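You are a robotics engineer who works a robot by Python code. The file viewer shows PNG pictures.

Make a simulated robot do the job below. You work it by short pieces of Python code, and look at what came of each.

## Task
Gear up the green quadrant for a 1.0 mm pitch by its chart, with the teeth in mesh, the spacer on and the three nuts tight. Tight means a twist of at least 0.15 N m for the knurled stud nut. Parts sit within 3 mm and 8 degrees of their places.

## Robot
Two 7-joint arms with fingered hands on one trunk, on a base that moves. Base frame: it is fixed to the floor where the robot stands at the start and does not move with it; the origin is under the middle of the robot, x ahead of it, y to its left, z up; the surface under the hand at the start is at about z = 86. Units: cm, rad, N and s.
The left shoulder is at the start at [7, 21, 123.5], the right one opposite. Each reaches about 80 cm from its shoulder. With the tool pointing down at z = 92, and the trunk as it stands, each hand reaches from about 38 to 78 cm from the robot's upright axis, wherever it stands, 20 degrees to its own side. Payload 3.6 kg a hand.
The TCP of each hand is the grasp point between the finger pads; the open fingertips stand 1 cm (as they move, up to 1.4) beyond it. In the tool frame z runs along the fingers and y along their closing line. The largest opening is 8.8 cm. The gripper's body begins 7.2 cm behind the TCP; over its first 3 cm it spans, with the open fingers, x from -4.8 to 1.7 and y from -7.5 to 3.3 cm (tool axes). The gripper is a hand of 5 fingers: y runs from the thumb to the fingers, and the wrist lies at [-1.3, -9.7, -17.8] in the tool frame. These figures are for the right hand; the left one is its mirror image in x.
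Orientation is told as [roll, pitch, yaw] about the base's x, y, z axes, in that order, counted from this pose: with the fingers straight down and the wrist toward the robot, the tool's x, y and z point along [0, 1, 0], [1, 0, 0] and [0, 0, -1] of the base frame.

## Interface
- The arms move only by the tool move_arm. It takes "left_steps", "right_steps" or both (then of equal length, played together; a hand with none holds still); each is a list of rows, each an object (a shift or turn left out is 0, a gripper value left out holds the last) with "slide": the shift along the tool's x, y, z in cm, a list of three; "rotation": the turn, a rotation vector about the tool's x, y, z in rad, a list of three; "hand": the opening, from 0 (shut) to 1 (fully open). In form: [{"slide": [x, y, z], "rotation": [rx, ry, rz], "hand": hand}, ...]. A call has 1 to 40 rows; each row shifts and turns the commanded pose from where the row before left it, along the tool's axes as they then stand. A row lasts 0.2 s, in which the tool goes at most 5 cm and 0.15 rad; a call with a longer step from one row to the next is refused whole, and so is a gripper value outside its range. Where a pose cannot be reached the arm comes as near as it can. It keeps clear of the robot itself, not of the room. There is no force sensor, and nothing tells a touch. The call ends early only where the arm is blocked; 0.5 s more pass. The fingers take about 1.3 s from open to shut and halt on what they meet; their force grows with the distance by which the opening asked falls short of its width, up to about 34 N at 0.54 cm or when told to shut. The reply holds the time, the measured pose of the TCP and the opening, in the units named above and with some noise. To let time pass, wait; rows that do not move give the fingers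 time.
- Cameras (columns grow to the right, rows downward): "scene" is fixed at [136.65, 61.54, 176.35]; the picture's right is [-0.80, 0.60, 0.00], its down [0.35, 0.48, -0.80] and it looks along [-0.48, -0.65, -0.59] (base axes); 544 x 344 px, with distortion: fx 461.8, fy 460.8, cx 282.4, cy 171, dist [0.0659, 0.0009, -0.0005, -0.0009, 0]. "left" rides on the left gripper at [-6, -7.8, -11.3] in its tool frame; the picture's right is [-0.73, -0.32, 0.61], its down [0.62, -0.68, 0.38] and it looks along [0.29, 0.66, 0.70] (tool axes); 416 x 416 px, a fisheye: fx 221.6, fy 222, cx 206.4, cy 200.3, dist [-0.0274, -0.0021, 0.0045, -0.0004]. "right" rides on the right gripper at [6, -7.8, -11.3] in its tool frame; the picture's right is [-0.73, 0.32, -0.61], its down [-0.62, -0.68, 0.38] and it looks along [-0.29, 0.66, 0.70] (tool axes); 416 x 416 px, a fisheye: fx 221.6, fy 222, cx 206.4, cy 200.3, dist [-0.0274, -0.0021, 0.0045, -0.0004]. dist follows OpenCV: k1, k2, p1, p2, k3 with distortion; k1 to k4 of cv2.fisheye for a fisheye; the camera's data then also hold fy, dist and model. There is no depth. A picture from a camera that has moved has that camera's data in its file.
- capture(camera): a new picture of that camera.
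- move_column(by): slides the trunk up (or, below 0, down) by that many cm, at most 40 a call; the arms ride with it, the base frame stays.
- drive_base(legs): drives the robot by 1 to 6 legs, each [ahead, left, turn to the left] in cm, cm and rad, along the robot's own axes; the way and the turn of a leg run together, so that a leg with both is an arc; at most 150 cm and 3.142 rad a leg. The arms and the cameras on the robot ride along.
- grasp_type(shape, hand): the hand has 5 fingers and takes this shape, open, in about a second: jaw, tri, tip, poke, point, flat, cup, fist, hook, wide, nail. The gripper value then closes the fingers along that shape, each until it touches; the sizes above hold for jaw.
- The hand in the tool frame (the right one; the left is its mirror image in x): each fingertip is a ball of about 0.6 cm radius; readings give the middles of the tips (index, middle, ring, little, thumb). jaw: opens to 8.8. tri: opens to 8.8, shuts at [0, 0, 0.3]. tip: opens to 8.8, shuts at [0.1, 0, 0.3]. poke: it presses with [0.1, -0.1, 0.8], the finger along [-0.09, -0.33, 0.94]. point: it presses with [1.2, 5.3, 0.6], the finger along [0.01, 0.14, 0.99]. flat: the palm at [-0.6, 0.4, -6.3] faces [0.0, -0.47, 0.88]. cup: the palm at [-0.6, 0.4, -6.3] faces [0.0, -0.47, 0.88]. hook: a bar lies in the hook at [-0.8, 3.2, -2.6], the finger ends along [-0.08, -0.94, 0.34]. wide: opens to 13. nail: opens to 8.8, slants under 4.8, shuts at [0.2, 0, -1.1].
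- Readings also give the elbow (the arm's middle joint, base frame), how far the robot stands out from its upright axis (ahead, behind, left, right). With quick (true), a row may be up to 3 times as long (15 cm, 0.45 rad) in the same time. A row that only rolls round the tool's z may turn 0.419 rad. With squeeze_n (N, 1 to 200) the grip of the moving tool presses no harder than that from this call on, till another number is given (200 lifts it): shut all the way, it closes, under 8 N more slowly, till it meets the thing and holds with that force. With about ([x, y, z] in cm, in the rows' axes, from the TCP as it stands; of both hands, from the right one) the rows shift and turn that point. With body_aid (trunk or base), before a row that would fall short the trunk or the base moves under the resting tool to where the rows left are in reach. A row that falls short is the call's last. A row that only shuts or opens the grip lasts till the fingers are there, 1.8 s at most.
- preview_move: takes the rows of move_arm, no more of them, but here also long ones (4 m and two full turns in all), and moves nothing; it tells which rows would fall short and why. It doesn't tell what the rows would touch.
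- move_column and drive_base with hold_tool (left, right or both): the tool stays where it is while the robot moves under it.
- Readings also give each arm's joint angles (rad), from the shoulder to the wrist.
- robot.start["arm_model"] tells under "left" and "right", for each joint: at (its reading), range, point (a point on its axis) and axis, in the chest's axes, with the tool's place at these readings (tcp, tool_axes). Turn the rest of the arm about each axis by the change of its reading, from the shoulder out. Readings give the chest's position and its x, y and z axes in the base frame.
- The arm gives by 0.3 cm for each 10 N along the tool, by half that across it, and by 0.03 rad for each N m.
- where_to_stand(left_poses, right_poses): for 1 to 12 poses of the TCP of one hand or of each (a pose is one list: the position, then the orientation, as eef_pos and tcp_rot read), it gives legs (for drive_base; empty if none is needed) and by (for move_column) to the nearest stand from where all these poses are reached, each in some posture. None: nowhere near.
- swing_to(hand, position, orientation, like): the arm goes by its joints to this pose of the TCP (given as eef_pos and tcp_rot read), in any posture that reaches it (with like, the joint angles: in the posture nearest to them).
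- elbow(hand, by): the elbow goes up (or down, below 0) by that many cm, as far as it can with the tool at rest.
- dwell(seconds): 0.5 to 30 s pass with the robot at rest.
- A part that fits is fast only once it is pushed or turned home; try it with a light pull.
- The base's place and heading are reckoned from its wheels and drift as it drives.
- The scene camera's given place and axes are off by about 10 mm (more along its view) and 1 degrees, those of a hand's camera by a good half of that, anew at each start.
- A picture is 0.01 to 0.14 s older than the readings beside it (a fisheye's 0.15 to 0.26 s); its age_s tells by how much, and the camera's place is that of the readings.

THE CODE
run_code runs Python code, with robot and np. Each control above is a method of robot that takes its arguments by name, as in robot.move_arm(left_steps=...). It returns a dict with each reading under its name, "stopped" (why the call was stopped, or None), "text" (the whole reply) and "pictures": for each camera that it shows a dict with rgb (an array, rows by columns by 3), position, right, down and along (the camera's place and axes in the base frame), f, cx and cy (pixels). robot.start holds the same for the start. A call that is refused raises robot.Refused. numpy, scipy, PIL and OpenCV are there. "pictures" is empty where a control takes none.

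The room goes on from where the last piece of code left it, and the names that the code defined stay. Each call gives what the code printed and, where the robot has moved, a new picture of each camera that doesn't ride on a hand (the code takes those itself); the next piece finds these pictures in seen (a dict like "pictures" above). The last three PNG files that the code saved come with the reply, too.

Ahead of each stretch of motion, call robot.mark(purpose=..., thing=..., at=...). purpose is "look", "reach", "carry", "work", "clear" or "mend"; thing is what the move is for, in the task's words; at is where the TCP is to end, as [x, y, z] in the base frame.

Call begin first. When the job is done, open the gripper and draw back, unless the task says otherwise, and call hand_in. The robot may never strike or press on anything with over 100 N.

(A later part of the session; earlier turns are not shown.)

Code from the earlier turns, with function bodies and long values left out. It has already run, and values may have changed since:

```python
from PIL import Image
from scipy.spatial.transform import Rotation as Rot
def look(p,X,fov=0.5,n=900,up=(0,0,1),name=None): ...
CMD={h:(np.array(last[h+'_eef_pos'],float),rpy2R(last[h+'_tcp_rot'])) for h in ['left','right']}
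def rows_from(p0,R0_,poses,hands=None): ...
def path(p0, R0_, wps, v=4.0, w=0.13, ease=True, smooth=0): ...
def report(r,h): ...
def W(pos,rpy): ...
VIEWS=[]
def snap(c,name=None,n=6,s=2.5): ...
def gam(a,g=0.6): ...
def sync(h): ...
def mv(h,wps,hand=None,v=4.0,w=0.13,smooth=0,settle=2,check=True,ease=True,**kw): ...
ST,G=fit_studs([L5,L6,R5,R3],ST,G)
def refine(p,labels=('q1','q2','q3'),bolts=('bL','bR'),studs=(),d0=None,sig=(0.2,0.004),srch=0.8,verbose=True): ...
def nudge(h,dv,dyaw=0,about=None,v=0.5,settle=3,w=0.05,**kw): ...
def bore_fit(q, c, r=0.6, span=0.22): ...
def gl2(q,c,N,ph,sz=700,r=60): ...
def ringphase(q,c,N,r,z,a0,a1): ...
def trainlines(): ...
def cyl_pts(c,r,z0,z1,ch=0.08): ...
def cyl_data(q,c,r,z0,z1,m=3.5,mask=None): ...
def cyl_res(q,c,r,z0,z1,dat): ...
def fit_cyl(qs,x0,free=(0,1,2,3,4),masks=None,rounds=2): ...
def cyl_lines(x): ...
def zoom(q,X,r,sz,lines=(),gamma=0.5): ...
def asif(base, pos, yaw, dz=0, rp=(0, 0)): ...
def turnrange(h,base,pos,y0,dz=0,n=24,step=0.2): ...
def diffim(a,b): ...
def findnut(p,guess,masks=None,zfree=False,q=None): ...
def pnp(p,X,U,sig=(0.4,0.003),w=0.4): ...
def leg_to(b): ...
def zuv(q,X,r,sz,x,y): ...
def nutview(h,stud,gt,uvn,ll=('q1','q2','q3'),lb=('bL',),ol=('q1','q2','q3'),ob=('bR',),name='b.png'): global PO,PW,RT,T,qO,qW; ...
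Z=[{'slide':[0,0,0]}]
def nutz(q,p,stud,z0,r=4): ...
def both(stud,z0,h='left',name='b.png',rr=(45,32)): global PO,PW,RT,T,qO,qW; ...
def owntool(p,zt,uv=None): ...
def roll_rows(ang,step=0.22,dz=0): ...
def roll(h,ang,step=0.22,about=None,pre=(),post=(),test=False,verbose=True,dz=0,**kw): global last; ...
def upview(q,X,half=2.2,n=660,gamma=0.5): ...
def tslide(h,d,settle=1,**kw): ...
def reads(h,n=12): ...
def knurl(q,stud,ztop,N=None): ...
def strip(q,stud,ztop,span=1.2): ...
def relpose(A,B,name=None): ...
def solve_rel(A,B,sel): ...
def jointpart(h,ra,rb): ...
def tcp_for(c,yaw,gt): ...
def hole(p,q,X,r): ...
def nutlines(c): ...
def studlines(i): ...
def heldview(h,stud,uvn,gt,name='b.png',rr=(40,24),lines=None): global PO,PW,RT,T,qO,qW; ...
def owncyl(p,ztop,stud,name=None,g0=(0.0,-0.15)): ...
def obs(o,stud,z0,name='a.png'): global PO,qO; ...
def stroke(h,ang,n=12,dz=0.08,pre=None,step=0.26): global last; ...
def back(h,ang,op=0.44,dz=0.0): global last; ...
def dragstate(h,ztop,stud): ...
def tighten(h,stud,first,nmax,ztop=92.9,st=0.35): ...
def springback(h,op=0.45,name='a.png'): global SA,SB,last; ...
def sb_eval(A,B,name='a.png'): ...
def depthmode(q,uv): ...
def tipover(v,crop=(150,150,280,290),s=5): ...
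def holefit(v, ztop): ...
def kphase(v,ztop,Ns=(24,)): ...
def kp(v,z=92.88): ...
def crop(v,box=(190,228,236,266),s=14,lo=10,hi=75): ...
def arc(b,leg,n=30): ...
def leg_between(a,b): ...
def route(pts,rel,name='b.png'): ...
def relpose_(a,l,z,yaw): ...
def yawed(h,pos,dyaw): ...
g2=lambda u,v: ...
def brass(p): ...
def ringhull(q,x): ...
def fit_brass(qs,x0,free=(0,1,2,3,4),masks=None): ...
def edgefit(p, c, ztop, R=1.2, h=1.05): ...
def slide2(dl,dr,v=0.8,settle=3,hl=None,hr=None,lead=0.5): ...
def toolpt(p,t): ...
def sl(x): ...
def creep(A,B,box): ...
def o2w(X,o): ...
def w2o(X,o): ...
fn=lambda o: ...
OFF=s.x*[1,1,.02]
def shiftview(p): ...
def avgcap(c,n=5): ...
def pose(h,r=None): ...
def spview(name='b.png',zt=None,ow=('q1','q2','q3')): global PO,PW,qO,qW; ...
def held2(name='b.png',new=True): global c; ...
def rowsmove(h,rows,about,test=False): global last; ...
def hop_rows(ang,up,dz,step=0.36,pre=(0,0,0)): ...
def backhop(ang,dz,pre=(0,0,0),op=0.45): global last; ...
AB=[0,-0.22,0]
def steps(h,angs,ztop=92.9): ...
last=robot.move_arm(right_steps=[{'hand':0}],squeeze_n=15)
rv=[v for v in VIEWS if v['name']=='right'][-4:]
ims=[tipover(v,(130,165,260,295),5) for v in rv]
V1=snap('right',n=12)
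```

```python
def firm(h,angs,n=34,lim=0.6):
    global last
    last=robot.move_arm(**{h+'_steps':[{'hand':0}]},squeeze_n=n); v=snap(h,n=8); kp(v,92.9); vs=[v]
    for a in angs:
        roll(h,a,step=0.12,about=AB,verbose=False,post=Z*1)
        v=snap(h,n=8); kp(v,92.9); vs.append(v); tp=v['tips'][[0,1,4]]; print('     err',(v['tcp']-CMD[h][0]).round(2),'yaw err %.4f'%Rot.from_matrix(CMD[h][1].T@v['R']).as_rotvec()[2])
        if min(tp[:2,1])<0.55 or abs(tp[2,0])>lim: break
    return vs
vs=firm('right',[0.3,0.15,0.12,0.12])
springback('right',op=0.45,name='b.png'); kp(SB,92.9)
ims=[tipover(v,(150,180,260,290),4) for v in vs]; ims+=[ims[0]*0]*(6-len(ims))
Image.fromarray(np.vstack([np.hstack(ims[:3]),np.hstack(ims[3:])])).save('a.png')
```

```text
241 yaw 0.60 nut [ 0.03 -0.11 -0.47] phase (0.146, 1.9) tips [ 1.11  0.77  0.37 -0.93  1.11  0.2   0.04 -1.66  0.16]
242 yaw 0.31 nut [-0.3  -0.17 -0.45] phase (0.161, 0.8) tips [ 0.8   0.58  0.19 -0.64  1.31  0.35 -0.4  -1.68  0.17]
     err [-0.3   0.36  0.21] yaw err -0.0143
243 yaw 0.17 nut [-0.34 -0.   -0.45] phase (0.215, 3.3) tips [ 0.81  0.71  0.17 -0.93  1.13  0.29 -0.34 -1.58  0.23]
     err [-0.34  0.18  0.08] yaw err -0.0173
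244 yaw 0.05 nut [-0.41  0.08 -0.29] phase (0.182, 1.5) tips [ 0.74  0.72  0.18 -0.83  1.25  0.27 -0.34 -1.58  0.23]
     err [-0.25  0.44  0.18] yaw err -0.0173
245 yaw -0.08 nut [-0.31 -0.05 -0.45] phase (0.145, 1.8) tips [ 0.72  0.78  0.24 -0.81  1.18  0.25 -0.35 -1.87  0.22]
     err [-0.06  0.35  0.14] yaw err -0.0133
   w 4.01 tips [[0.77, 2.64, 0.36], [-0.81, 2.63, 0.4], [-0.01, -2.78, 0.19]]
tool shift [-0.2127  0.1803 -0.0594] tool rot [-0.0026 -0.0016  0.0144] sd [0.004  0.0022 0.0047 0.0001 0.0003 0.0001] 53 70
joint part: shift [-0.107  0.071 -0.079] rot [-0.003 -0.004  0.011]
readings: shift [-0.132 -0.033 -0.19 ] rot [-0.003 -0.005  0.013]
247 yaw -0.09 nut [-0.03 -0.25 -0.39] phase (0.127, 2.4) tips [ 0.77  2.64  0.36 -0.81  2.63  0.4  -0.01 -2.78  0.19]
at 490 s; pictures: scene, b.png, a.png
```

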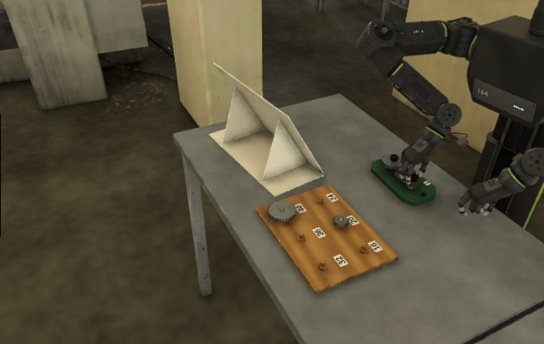

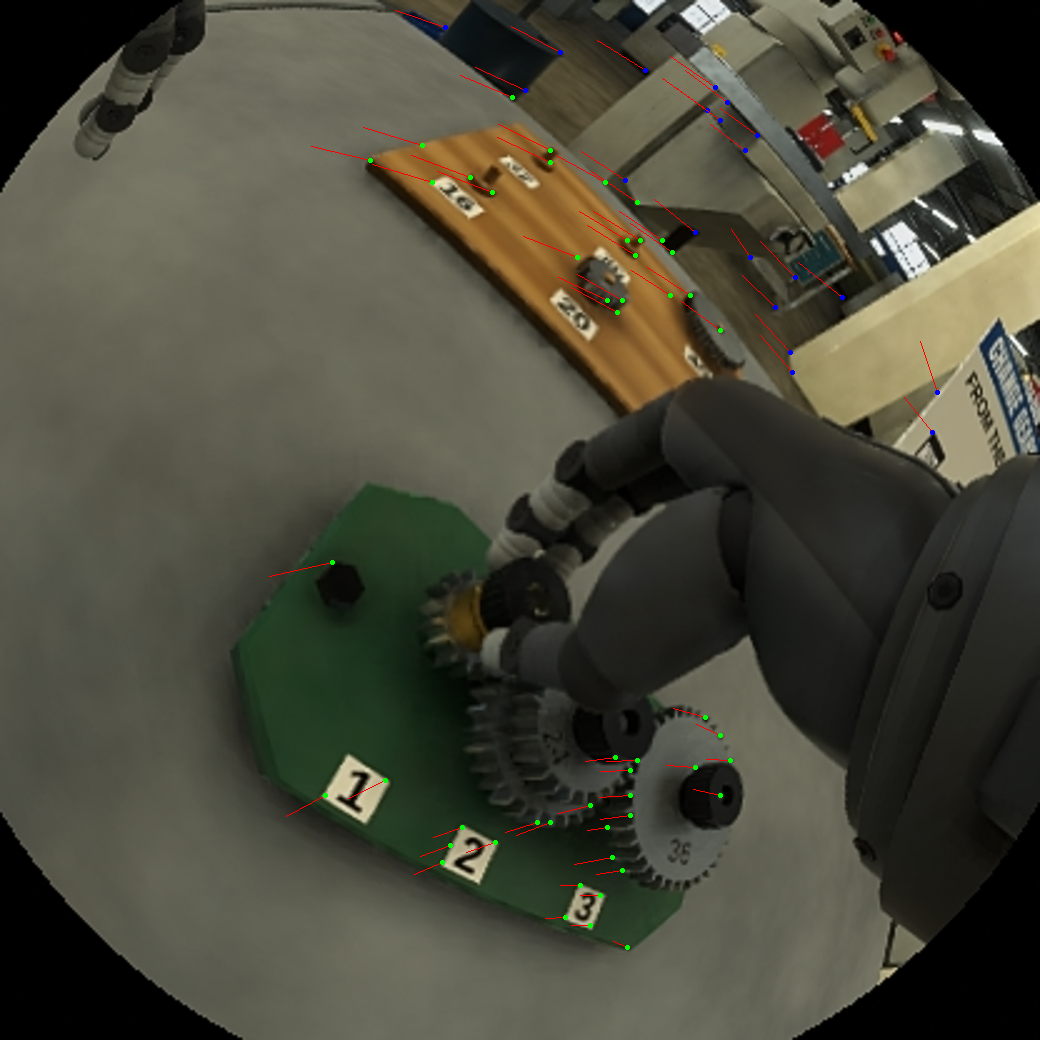

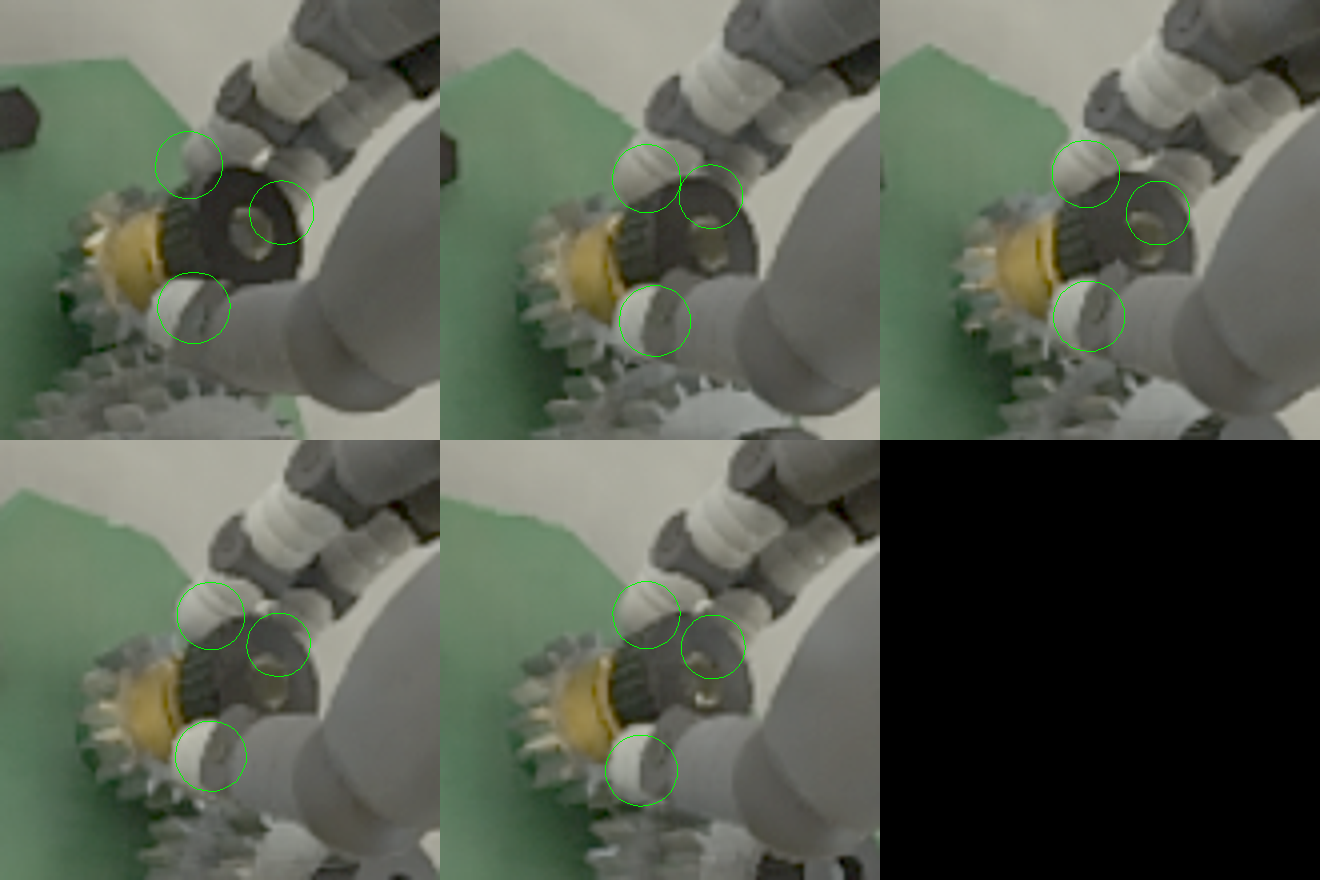

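```python
def hop_to(i0,i1,t):
    p,R=CMD['right']; d=np.r_[np.array(ST[i1])-ST[i0],0]+R@(np.array(t)-[-0.02,-0.17,-0.42])
    robot.mark(purpose='reach',thing='nut on stud %d'%(i1+1),at=w2o([*ST[i1],92.5],OFF).tolist())
    mv('right',[(p+[0,0,2.3],R),(p+d*[1,1,0]+[0,0,2.3],R),(p+d+[0,0,0.9],R)],v=1.0,smooth=0.7,settle=2)
    v=snap('right',n=6); o,im,az,t2=kphase(v,92.9,(28,)); print('hover',t2.round(2))
    e=np.array(t2)-[-0.02,-0.17,-0.42]
    if np.abs(e[:2]).max()<0.7: tslide('right',[e[0],e[1],np.clip(e[2],0.6,1.15)],settle=2)
    v=snap('right',n=10); kp(v,92.9); return v
V1=hop_to(0,1,[-0.03,-0.25,-0.39])
Image.fromarray(tipover(V1,(130,165,260,295),5)).save('b.png')
```

```text
right t 492.7 pos [36.806 -7.794 93.52 ] rpy [-0.001, -0.003, -0.065] err [ 0.063 -0.016  0.328] rerr [-0.001, -0.003, 0.002] w 3.93 stop None
   q [1.913, 0.363, -2.398, 2.429, -2.482, 1.3, -0.754] elbow [32.41, -29.24, 130.52]
hover [ 0.06 -0.41  0.59]
right t 494.0 pos [36.529 -7.677 92.39 ] rpy [-0.003, -0.003, -0.065] err [0.016 0.002 0.21 ] rerr [-0.003, -0.003, 0.002] w 3.93 stop None
   q [1.873, 0.346, -2.407, 2.417, -2.513, 1.318, -0.733] elbow [32.56, -28.82, 129.55]
249 yaw -0.09 nut [ 0.03 -0.1  -0.54] phase (0.035, 1.6) tips [ 0.77  2.64  0.36 -0.81  2.63  0.4  -0.01 -2.78  0.19]
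at 494 s; pictures: scene, b.png
```

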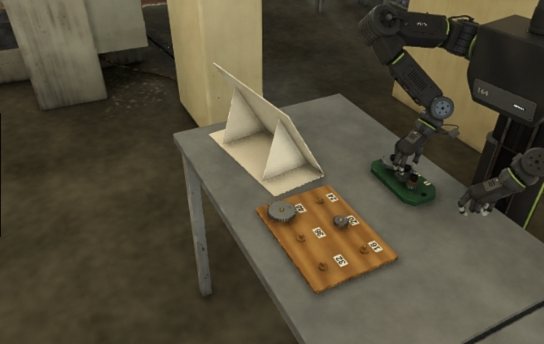

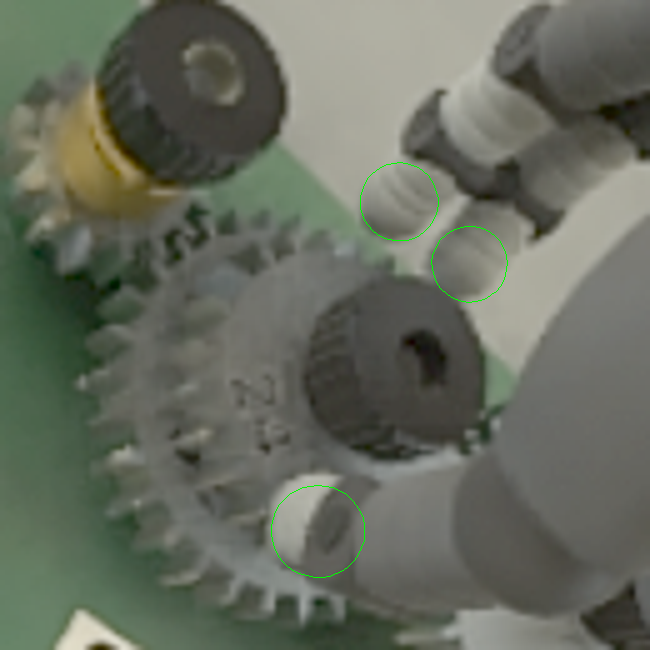

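```python
robot.mark(purpose='work',thing='nut on stud 2',at=w2o([*ST[1],92.5],OFF).tolist())
vs=firm('right',[0.3,0.15,0.13])
springback('right',op=0.45,name='b.png'); kp(SB,92.9)
ims=[tipover(v,(150,180,260,290),4) for v in vs+[SB]]; ims+=[ims[0]*0]*(6-len(ims))
Image.fromarray(np.vstack([np.hstack(ims[:3]),np.hstack(ims[3:])])).save('a.png')
```

```text
250 yaw -0.09 nut [-0.06  0.01 -0.56] phase (0.209, 2.8) tips [ 0.81  1.24  0.28 -0.74  1.53  0.2   0.02 -1.81  0.26]
251 yaw -0.38 nut [-0.3   0.19 -0.44] phase (0.018, 2.7) tips [ 0.61  1.08  0.45 -0.7   1.46  0.19 -0.44 -1.6   0.14]
     err [-0.07  0.29  0.22] yaw err -0.0073
252 yaw -0.53 nut [-0.19  0.12 -0.58] phase (0.174, 2.0) tips [ 0.81  0.95  0.29 -0.53  1.41  0.06 -0.32 -1.54  0.18]
     err [-0.04  0.19  0.3 ] yaw err -0.0053
253 yaw -0.66 nut [-0.22  0.13 -0.52] phase (0.138, 1.7) tips [ 0.87  1.    0.32 -1.11  1.36  0.14 -0.4  -1.5   0.21]
     err [0.03 0.32 0.15] yaw err -0.0133
   w 4.08 tips [[0.7, 2.56, 0.25], [-0.82, 2.63, 0.29], [0.01, -2.69, 0.25]]
tool shift [-0.065   0.0491  0.0474] tool rot [ 0.0006 -0.0032  0.0093] sd [0.0016 0.002  0.0037 0.0001 0.0001 0.    ] 113 140
joint part: shift [-0.056 -0.032  0.041] rot [ 0.002 -0.003  0.01 ]
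readings: shift [-0.113  0.083  0.03 ] rot [ 0.001 -0.001  0.011]
255 yaw -0.67 nut [-0.14  0.1  -0.63] phase (0.122, 1.9) tips [ 0.7   2.56  0.25 -0.82  2.63  0.29  0.01 -2.69  0.25]
at 502 s; pictures: scene, b.png, a.png
```

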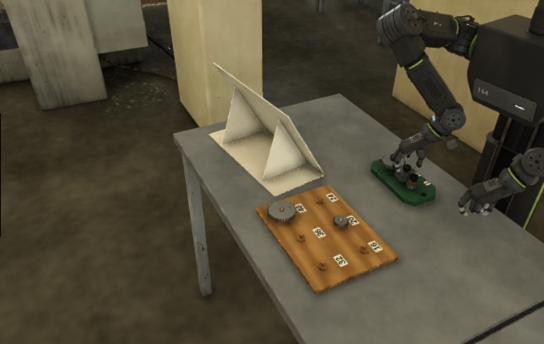

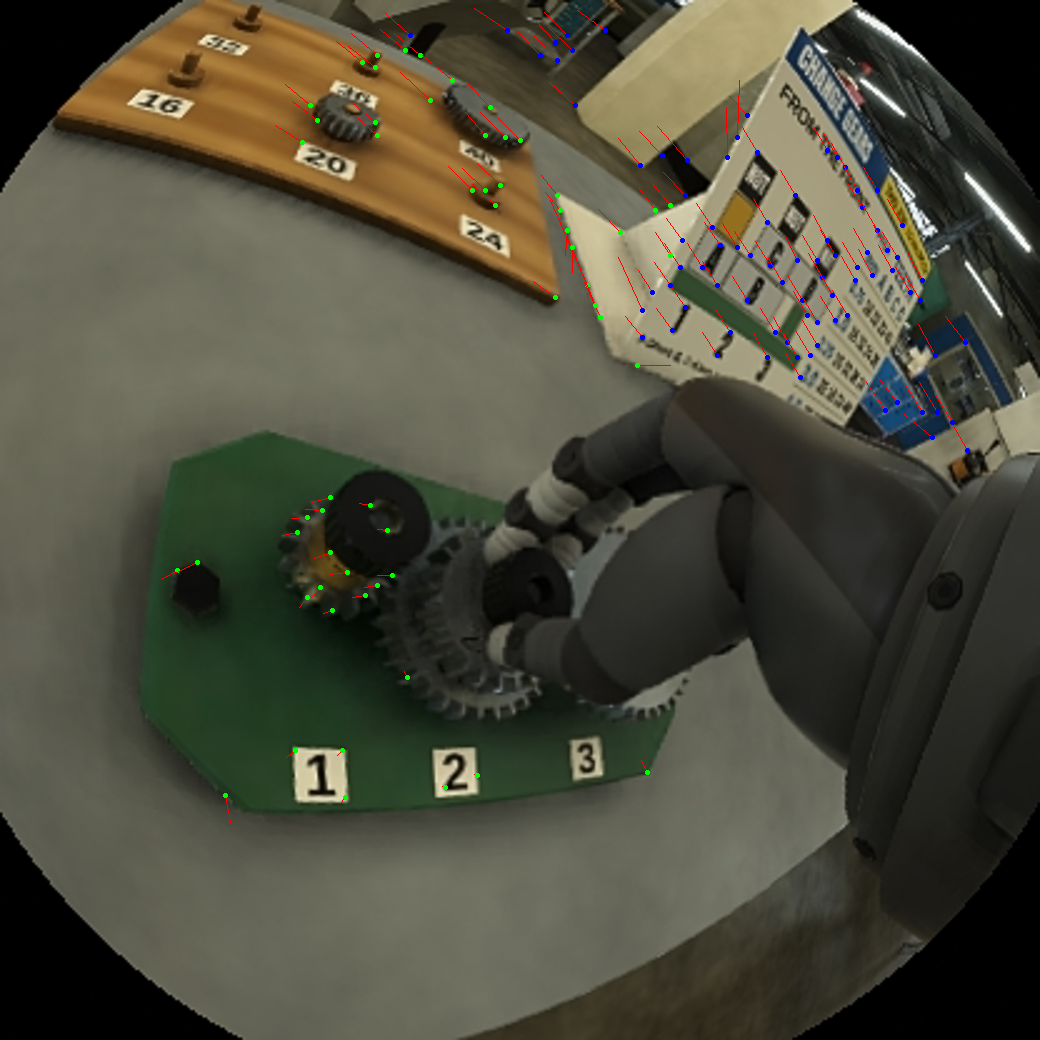

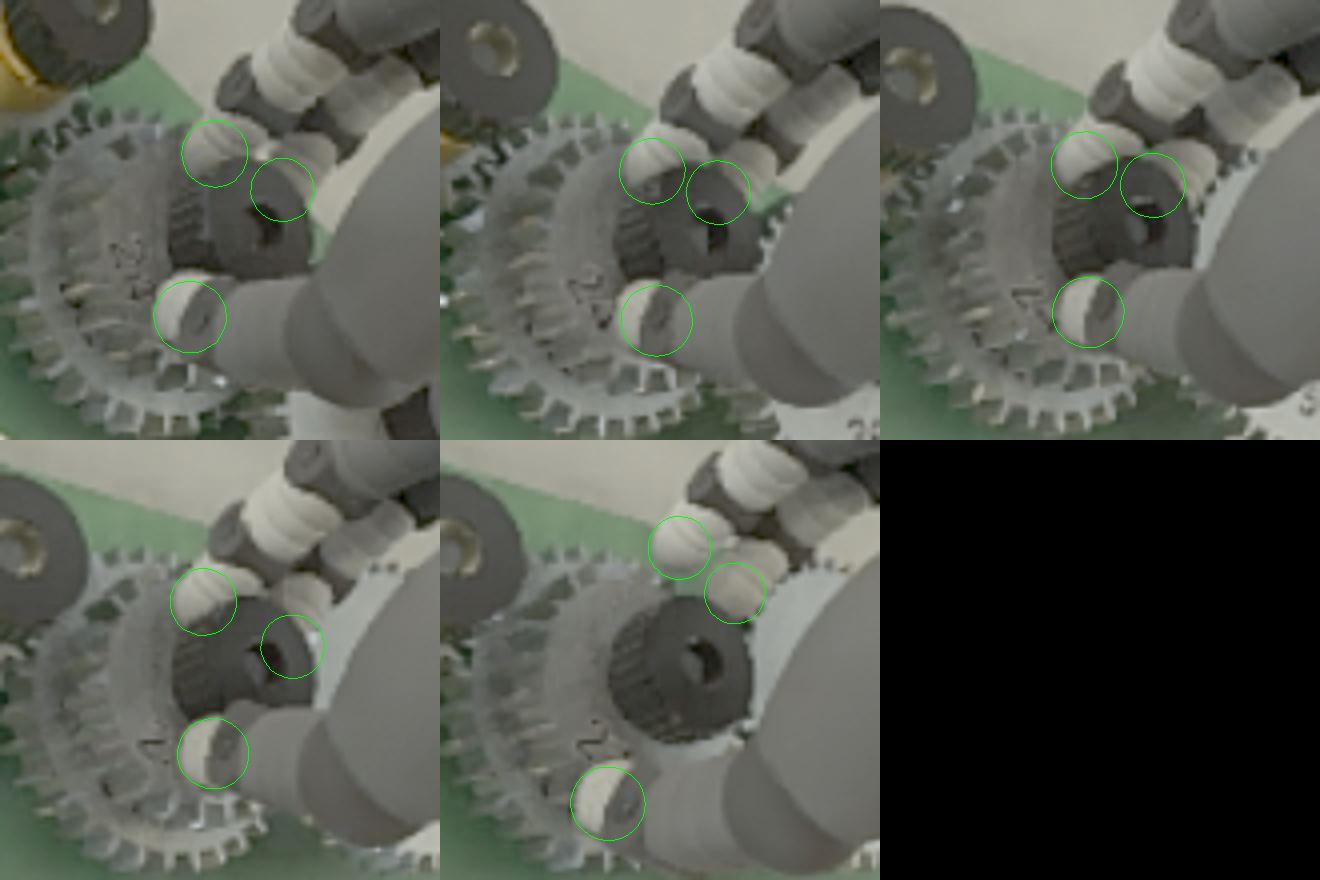

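```python
V1=hop_to(1,2,[-0.14,0.05,-0.55])
o,im,az,t=kphase(V1,92.9,(28,))
if abs(t[0])<0.3 and abs(t[1]+0.1)<0.35 and -0.7<t[2]<-0.25:
    robot.mark(purpose='work',thing='nut on stud 3',at=w2o([*ST[2],92.5],OFF).tolist())
    vs=firm('right',[0.3,0.15,0.13])
    springback('right',op=0.45,name='b.png'); kp(SB,92.9)
    ims=[tipover(v,(150,180,260,290),4) for v in vs+[SB]]; ims+=[ims[0]*0]*(6-len(ims))
    Image.fromarray(np.vstack([np.hstack(ims[:3]),np.hstack(ims[3:])])).save('a.png')
else: Image.fromarray(tipover(V1,(130,165,260,295),5)).save('b.png')
```

```text
right t 504.5 pos [ 35.614 -14.058  93.38 ] rpy [0.003, 0.0, -0.642] err [-0.128 -0.051  0.17 ] rerr [0.002, -0.002, 0.005] w 4.11 stop None
   q [2.063, 0.22, -2.555, 2.435, -2.161, 1.281, -0.229] elbow [31.64, -25.49, 134.83]
hover [ 0.08 -0.3   0.47]
right t 505.6 pos [ 35.819 -13.833  92.5  ] rpy [0.002, 0.0, -0.643] err [0.113 0.016 0.184] rerr [0.002, -0.001, 0.004] w 4.11 stop None
   q [2.028, 0.206, -2.56, 2.416, -2.178, 1.288, -0.213] elbow [31.87, -25.21, 133.8]
257 yaw -0.67 nut [-0.08 -0.3  -0.41] phase (0.094, 1.9) tips [ 0.7   2.56  0.25 -0.82  2.63  0.29  0.01 -2.69  0.25]
258 yaw -0.66 nut [-0.05 -0.19 -0.45] phase (0.213, 2.5) tips [ 0.62  1.01  0.26 -0.8   1.2   0.25 -0.02 -1.87  0.19]
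259 yaw -0.97 nut [-0.12  0.02 -0.27] phase (0.006, 2.0) tips [ 0.67  0.99  0.19 -0.77  0.99  0.27 -0.24 -1.76  0.22]
     err [-0.06  0.16  0.12] yaw err -0.0033
260 yaw -1.11 nut [-0.18 -0.06 -0.29] phase (0.199, 1.8) tips [ 0.68  0.9   0.23 -0.82  1.09  0.3  -0.51 -1.81  0.19]
     err [0.02 0.19 0.11] yaw err -0.0113
261 yaw -1.24 nut [-0.13 -0.11 -0.43] phase (0.116, 1.5) tips [ 0.68  0.9   0.23 -0.82  1.09  0.3  -0.51 -1.81  0.19]
     err [0.02 0.16 0.11] yaw err -0.0103
   w 3.99 tips [[0.71, 2.57, 0.31], [-0.86, 2.48, 0.36], [0.03, -2.71, 0.22]]
tool shift [-0.1457  0.0014 -0.0128] tool rot [ 0.0017 -0.0011  0.0067] sd [0.0013 0.0011 0.0037 0.0001 0.0002 0.0001] 101 136
joint part: shift [-0.088  0.022  0.006] rot [ 0.002 -0.002  0.007]
readings: shift [-0.09   0.042 -0.05 ] rot [ 0.003 -0.003  0.008]
263 yaw -1.25 nut [-0.1  -0.07 -0.27] phase (0.179, 1.8) tips [ 0.71  2.57  0.31 -0.86  2.48  0.36  0.03 -2.71  0.22]
at 513 s; pictures: scene, b.png, a.png
```

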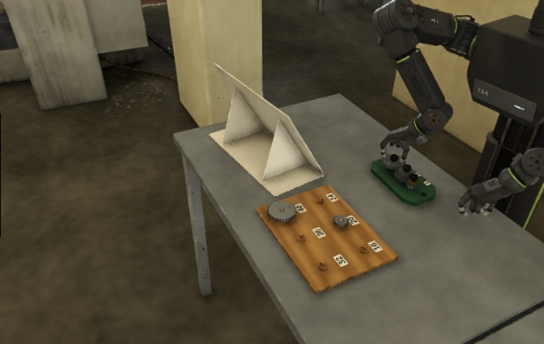

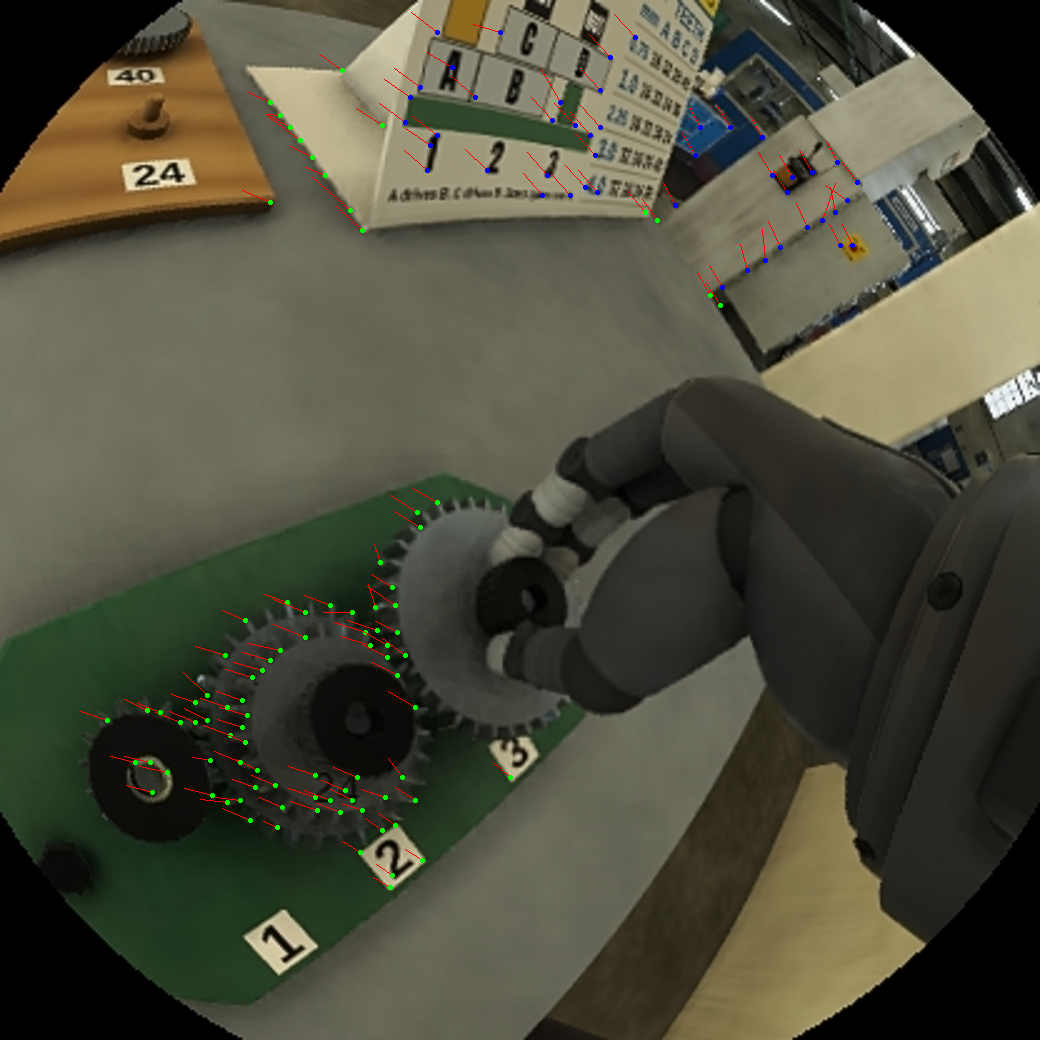

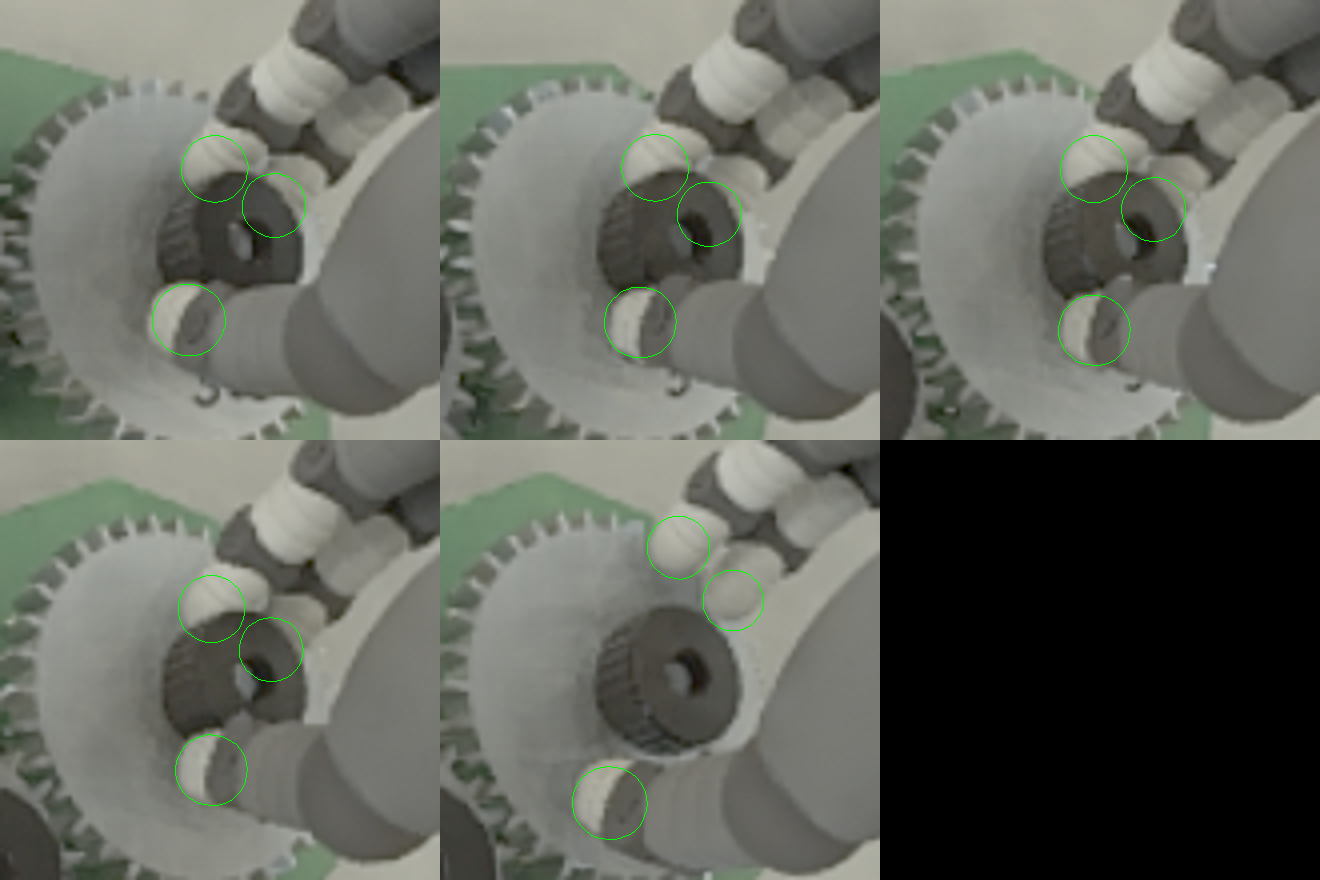

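```python
tslide('right',[0.05,0.05,0.12],settle=0)
vs=firm('right',[0.35,0.15,0.15],lim=0.7)
springback('right',op=0.47,name='b.png'); kp(SB,92.9)
ims=[tipover(v,(150,180,260,290),4) for v in vs+[SB]]; ims+=[ims[0]*0]*(6-len(ims))
Image.fromarray(np.vstack([np.hstack(ims[:3]),np.hstack(ims[3:])])).save('a.png')
```

```text
right t 514.0 pos [ 35.466 -13.945  92.47 ] rpy [0.0, -0.003, -1.225] err [-0.199  0.008  0.274] rerr [-0.003, -0.001, 0.002] w 4.01 stop None
   q [1.988, 0.155, -2.463, 2.234, -1.71, 1.332, 0.023] elbow [32.93, -23.09, 132.9]
264 yaw -1.25 nut [-0.04 -0.08 -0.53] phase (0.046, 2.2) tips [ 0.69  1.5   0.28 -0.8   1.35  0.31  0.01 -2.25  0.18]
265 yaw -1.59 nut [-0.2  -0.02 -0.47] phase (0.066, 1.8) tips [ 0.8   0.96  0.26 -0.84  1.11  0.3  -0.3  -1.77  0.19]
     err [-0.22  0.1   0.1 ] yaw err -0.0053
266 yaw -1.74 nut [-0.1  -0.03 -0.49] phase (0.032, 1.7) tips [ 0.8   0.85  0.19 -0.75  1.02  0.34 -0.45 -1.71  0.17]
     err [-0.17  0.08  0.1 ] yaw err -0.0083
267 yaw -1.89 nut [-0.26 -0.03 -0.53] phase (0.033, 1.7) tips [ 0.78  0.84  0.16 -0.86  1.15  0.29 -0.58 -1.62  0.09]
     err [0.04 0.15 0.11] yaw err -0.0123
   w 4.16 tips [[0.71, 2.6, 0.32], [-0.78, 2.67, 0.35], [-0.03, -2.72, 0.17]]
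tool shift [-0.0281 -0.0827 -0.0369] tool rot [0.0067 0.0014 0.0173] sd [0.003  0.0017 0.0062 0.0001 0.0003 0.0001] 59 76
joint part: shift [-0.018 -0.043 -0.026] rot [ 0.004 -0.002  0.012]
readings: shift [ 0.019  0.026 -0.12 ] rot [0.002 0.001 0.009]
269 yaw -1.90 nut [-0.26 -0.11 -0.57] phase (0.152, 1.3) tips [ 0.71  2.6   0.32 -0.78  2.67  0.35 -0.03 -2.72  0.17]
at 520 s; pictures: scene, b.png, a.png
```

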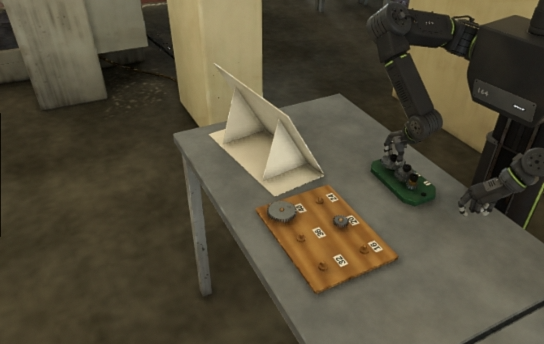

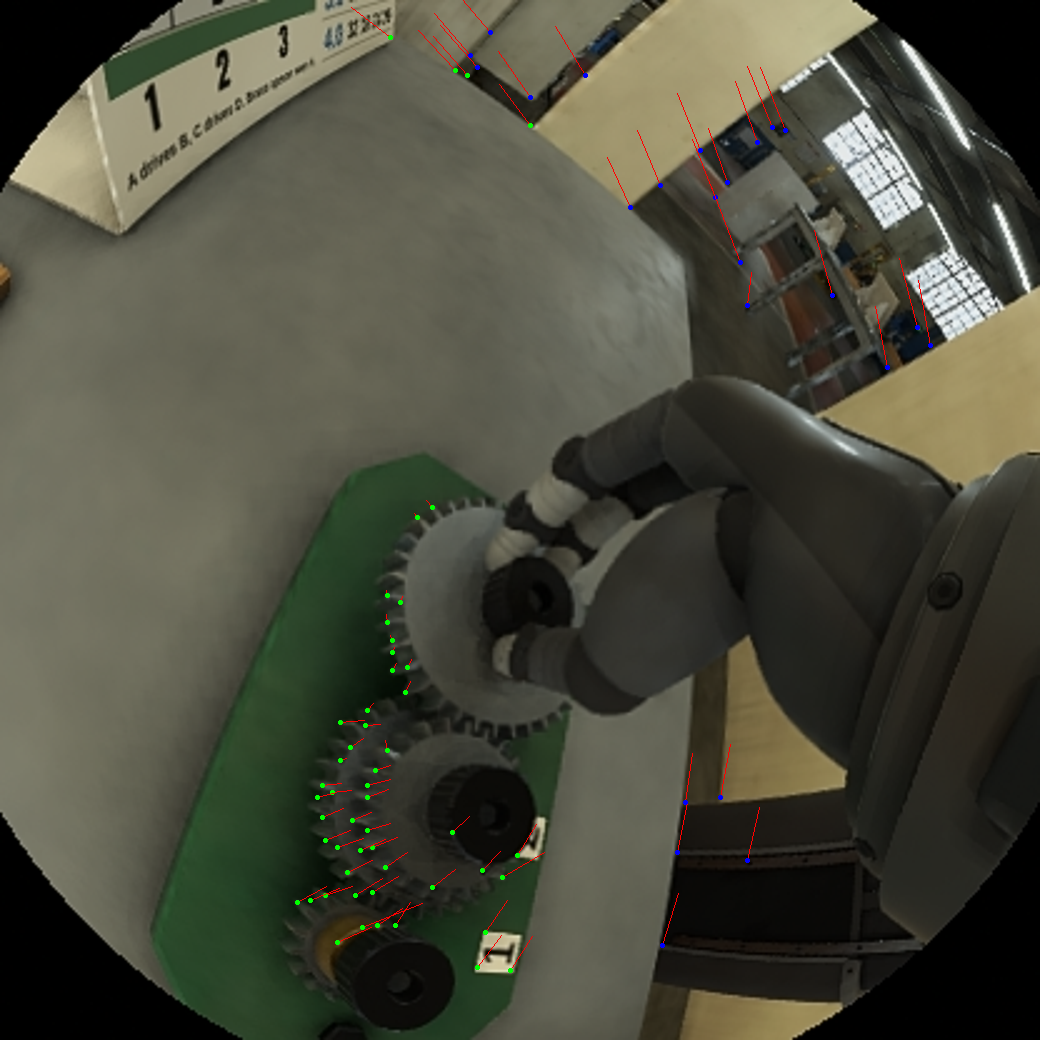

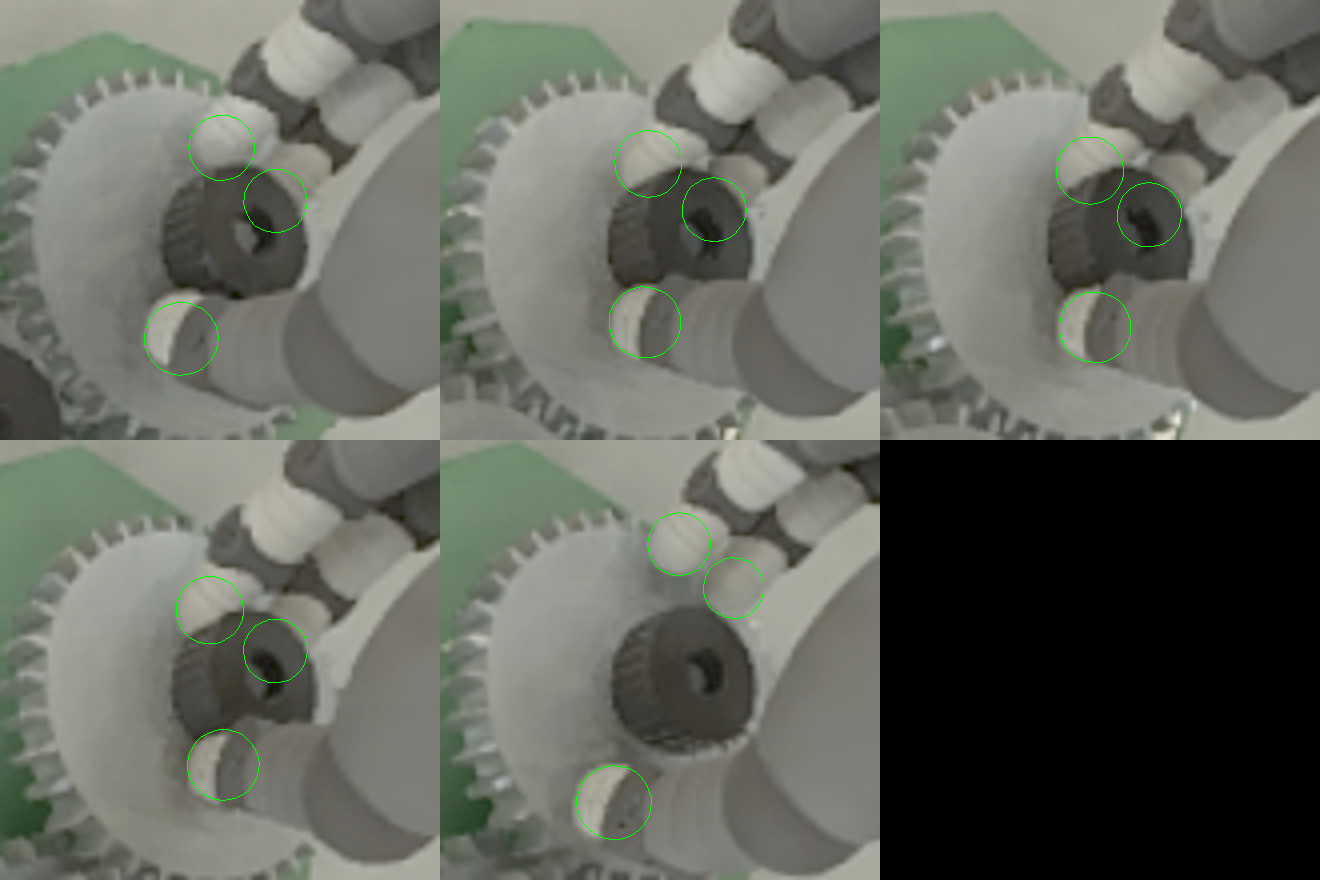

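```python
p,R=CMD['right']; e=W([37,-24,101],[0,0,-1.1])
pr=path(p,R,[(p+[0,0,4],R),e],1.8,0.11,smooth=0.8); pr+=[pr[-1]]*3
pL,RL_=CMD['left']; pl=path(pL,RL_,[(pL+[0,0,2.5],RL_)],0.6,0.1); pl+=[pl[-1]]*(len(pr)-len(pl))
hr=[0.47]*3+[1.0]*(len(pr)-3)
rl,rr=rows_from(*CMD['left'],pl,[1.0]*len(pl)),rows_from(*CMD['right'],pr,hr)
t=robot.preview_move(left_steps=rl,right_steps=rr)['text'].split('\n')[0]; print(t)
if 'every row' in t:
    robot.mark(purpose='clear',thing='green quadrant',at=w2o(e[0],OFF).tolist())
    last=robot.move_arm(left_steps=rl,right_steps=rr); sync('left'); sync('right'); report(last,'left'); report(last,'right')
    FR=snap('right','r.png',n=20); FL=snap('left','l.png',n=20)
    qa=refine(FR,labels=('q1','q2','q3'),bolts=('bL','bR')); qb=refine(FL,labels=('q1','q2','q3'),bolts=('bL',))
    for i in range(3): print(i,fit_cyl([qa,qb],[*ST[i],1.24,91.65,92.9]))
    Image.fromarray(np.hstack([gam(look(qa,[36.6,-8.6,90.5],0.95,760,up=(1,0,0))) if False else (255*(look(qa,[36.6,-8.6,90.5],0.95,760,up=(1,0,0))/255.)**0.55).astype(np.uint8),(255*(look(qb,[37.2,-6,90.5],0.42,760)/255.)**0.6).astype(np.uint8)])).save('a.png')
```

```text
every row is in reach
left t 523.2 pos [39.542 17.511 97.34 ] rpy [-0.004, -0.006, -0.694] err [0. 0. 0.] rerr [0.0, 0.0, 0.0] w 8.61 stop None
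   q [1.787, 1.204, -2.133, 2.407, -2.255, 0.745, -2.356] elbow [17.82, 49.42, 124.29]
right t 523.2 pos [ 37.065 -23.724 101.21 ] rpy [-0.003, 0.007, -1.076] err [0. 0. 0.] rerr [0.0, 0.0, 0.0] w 8.8 stop None
   q [2.313, 0.658, -2.562, 2.44, -1.861, 1.41, -0.454] elbow [24.15, -37.8, 138.16]
refine right ['q2', 'bR'] shift(world) [0.23  0.208 0.047] [ 2.6 -1.8  1.5] res [[-0.0, 0.0], [-0.1, -0.2]]
refine left ['q1', 'q2', 'q3', 'bL'] shift(world) [-0.06   0.02  -0.068] [-2.2 -0.   3.6] res [[0.1, 0.1], [-0.0, 0.1], [-0.1, -0.1], [0.1, -0.7]]
0 [36.432  1.311  0.953 95.025 96.29 ]
1 [36.355 -7.325  1.22  91.65  93.073]
2 [ 35.52  -13.59    1.226  91.524  92.847]
at 523 s; pictures: scene, r.png, l.png, a.png
```

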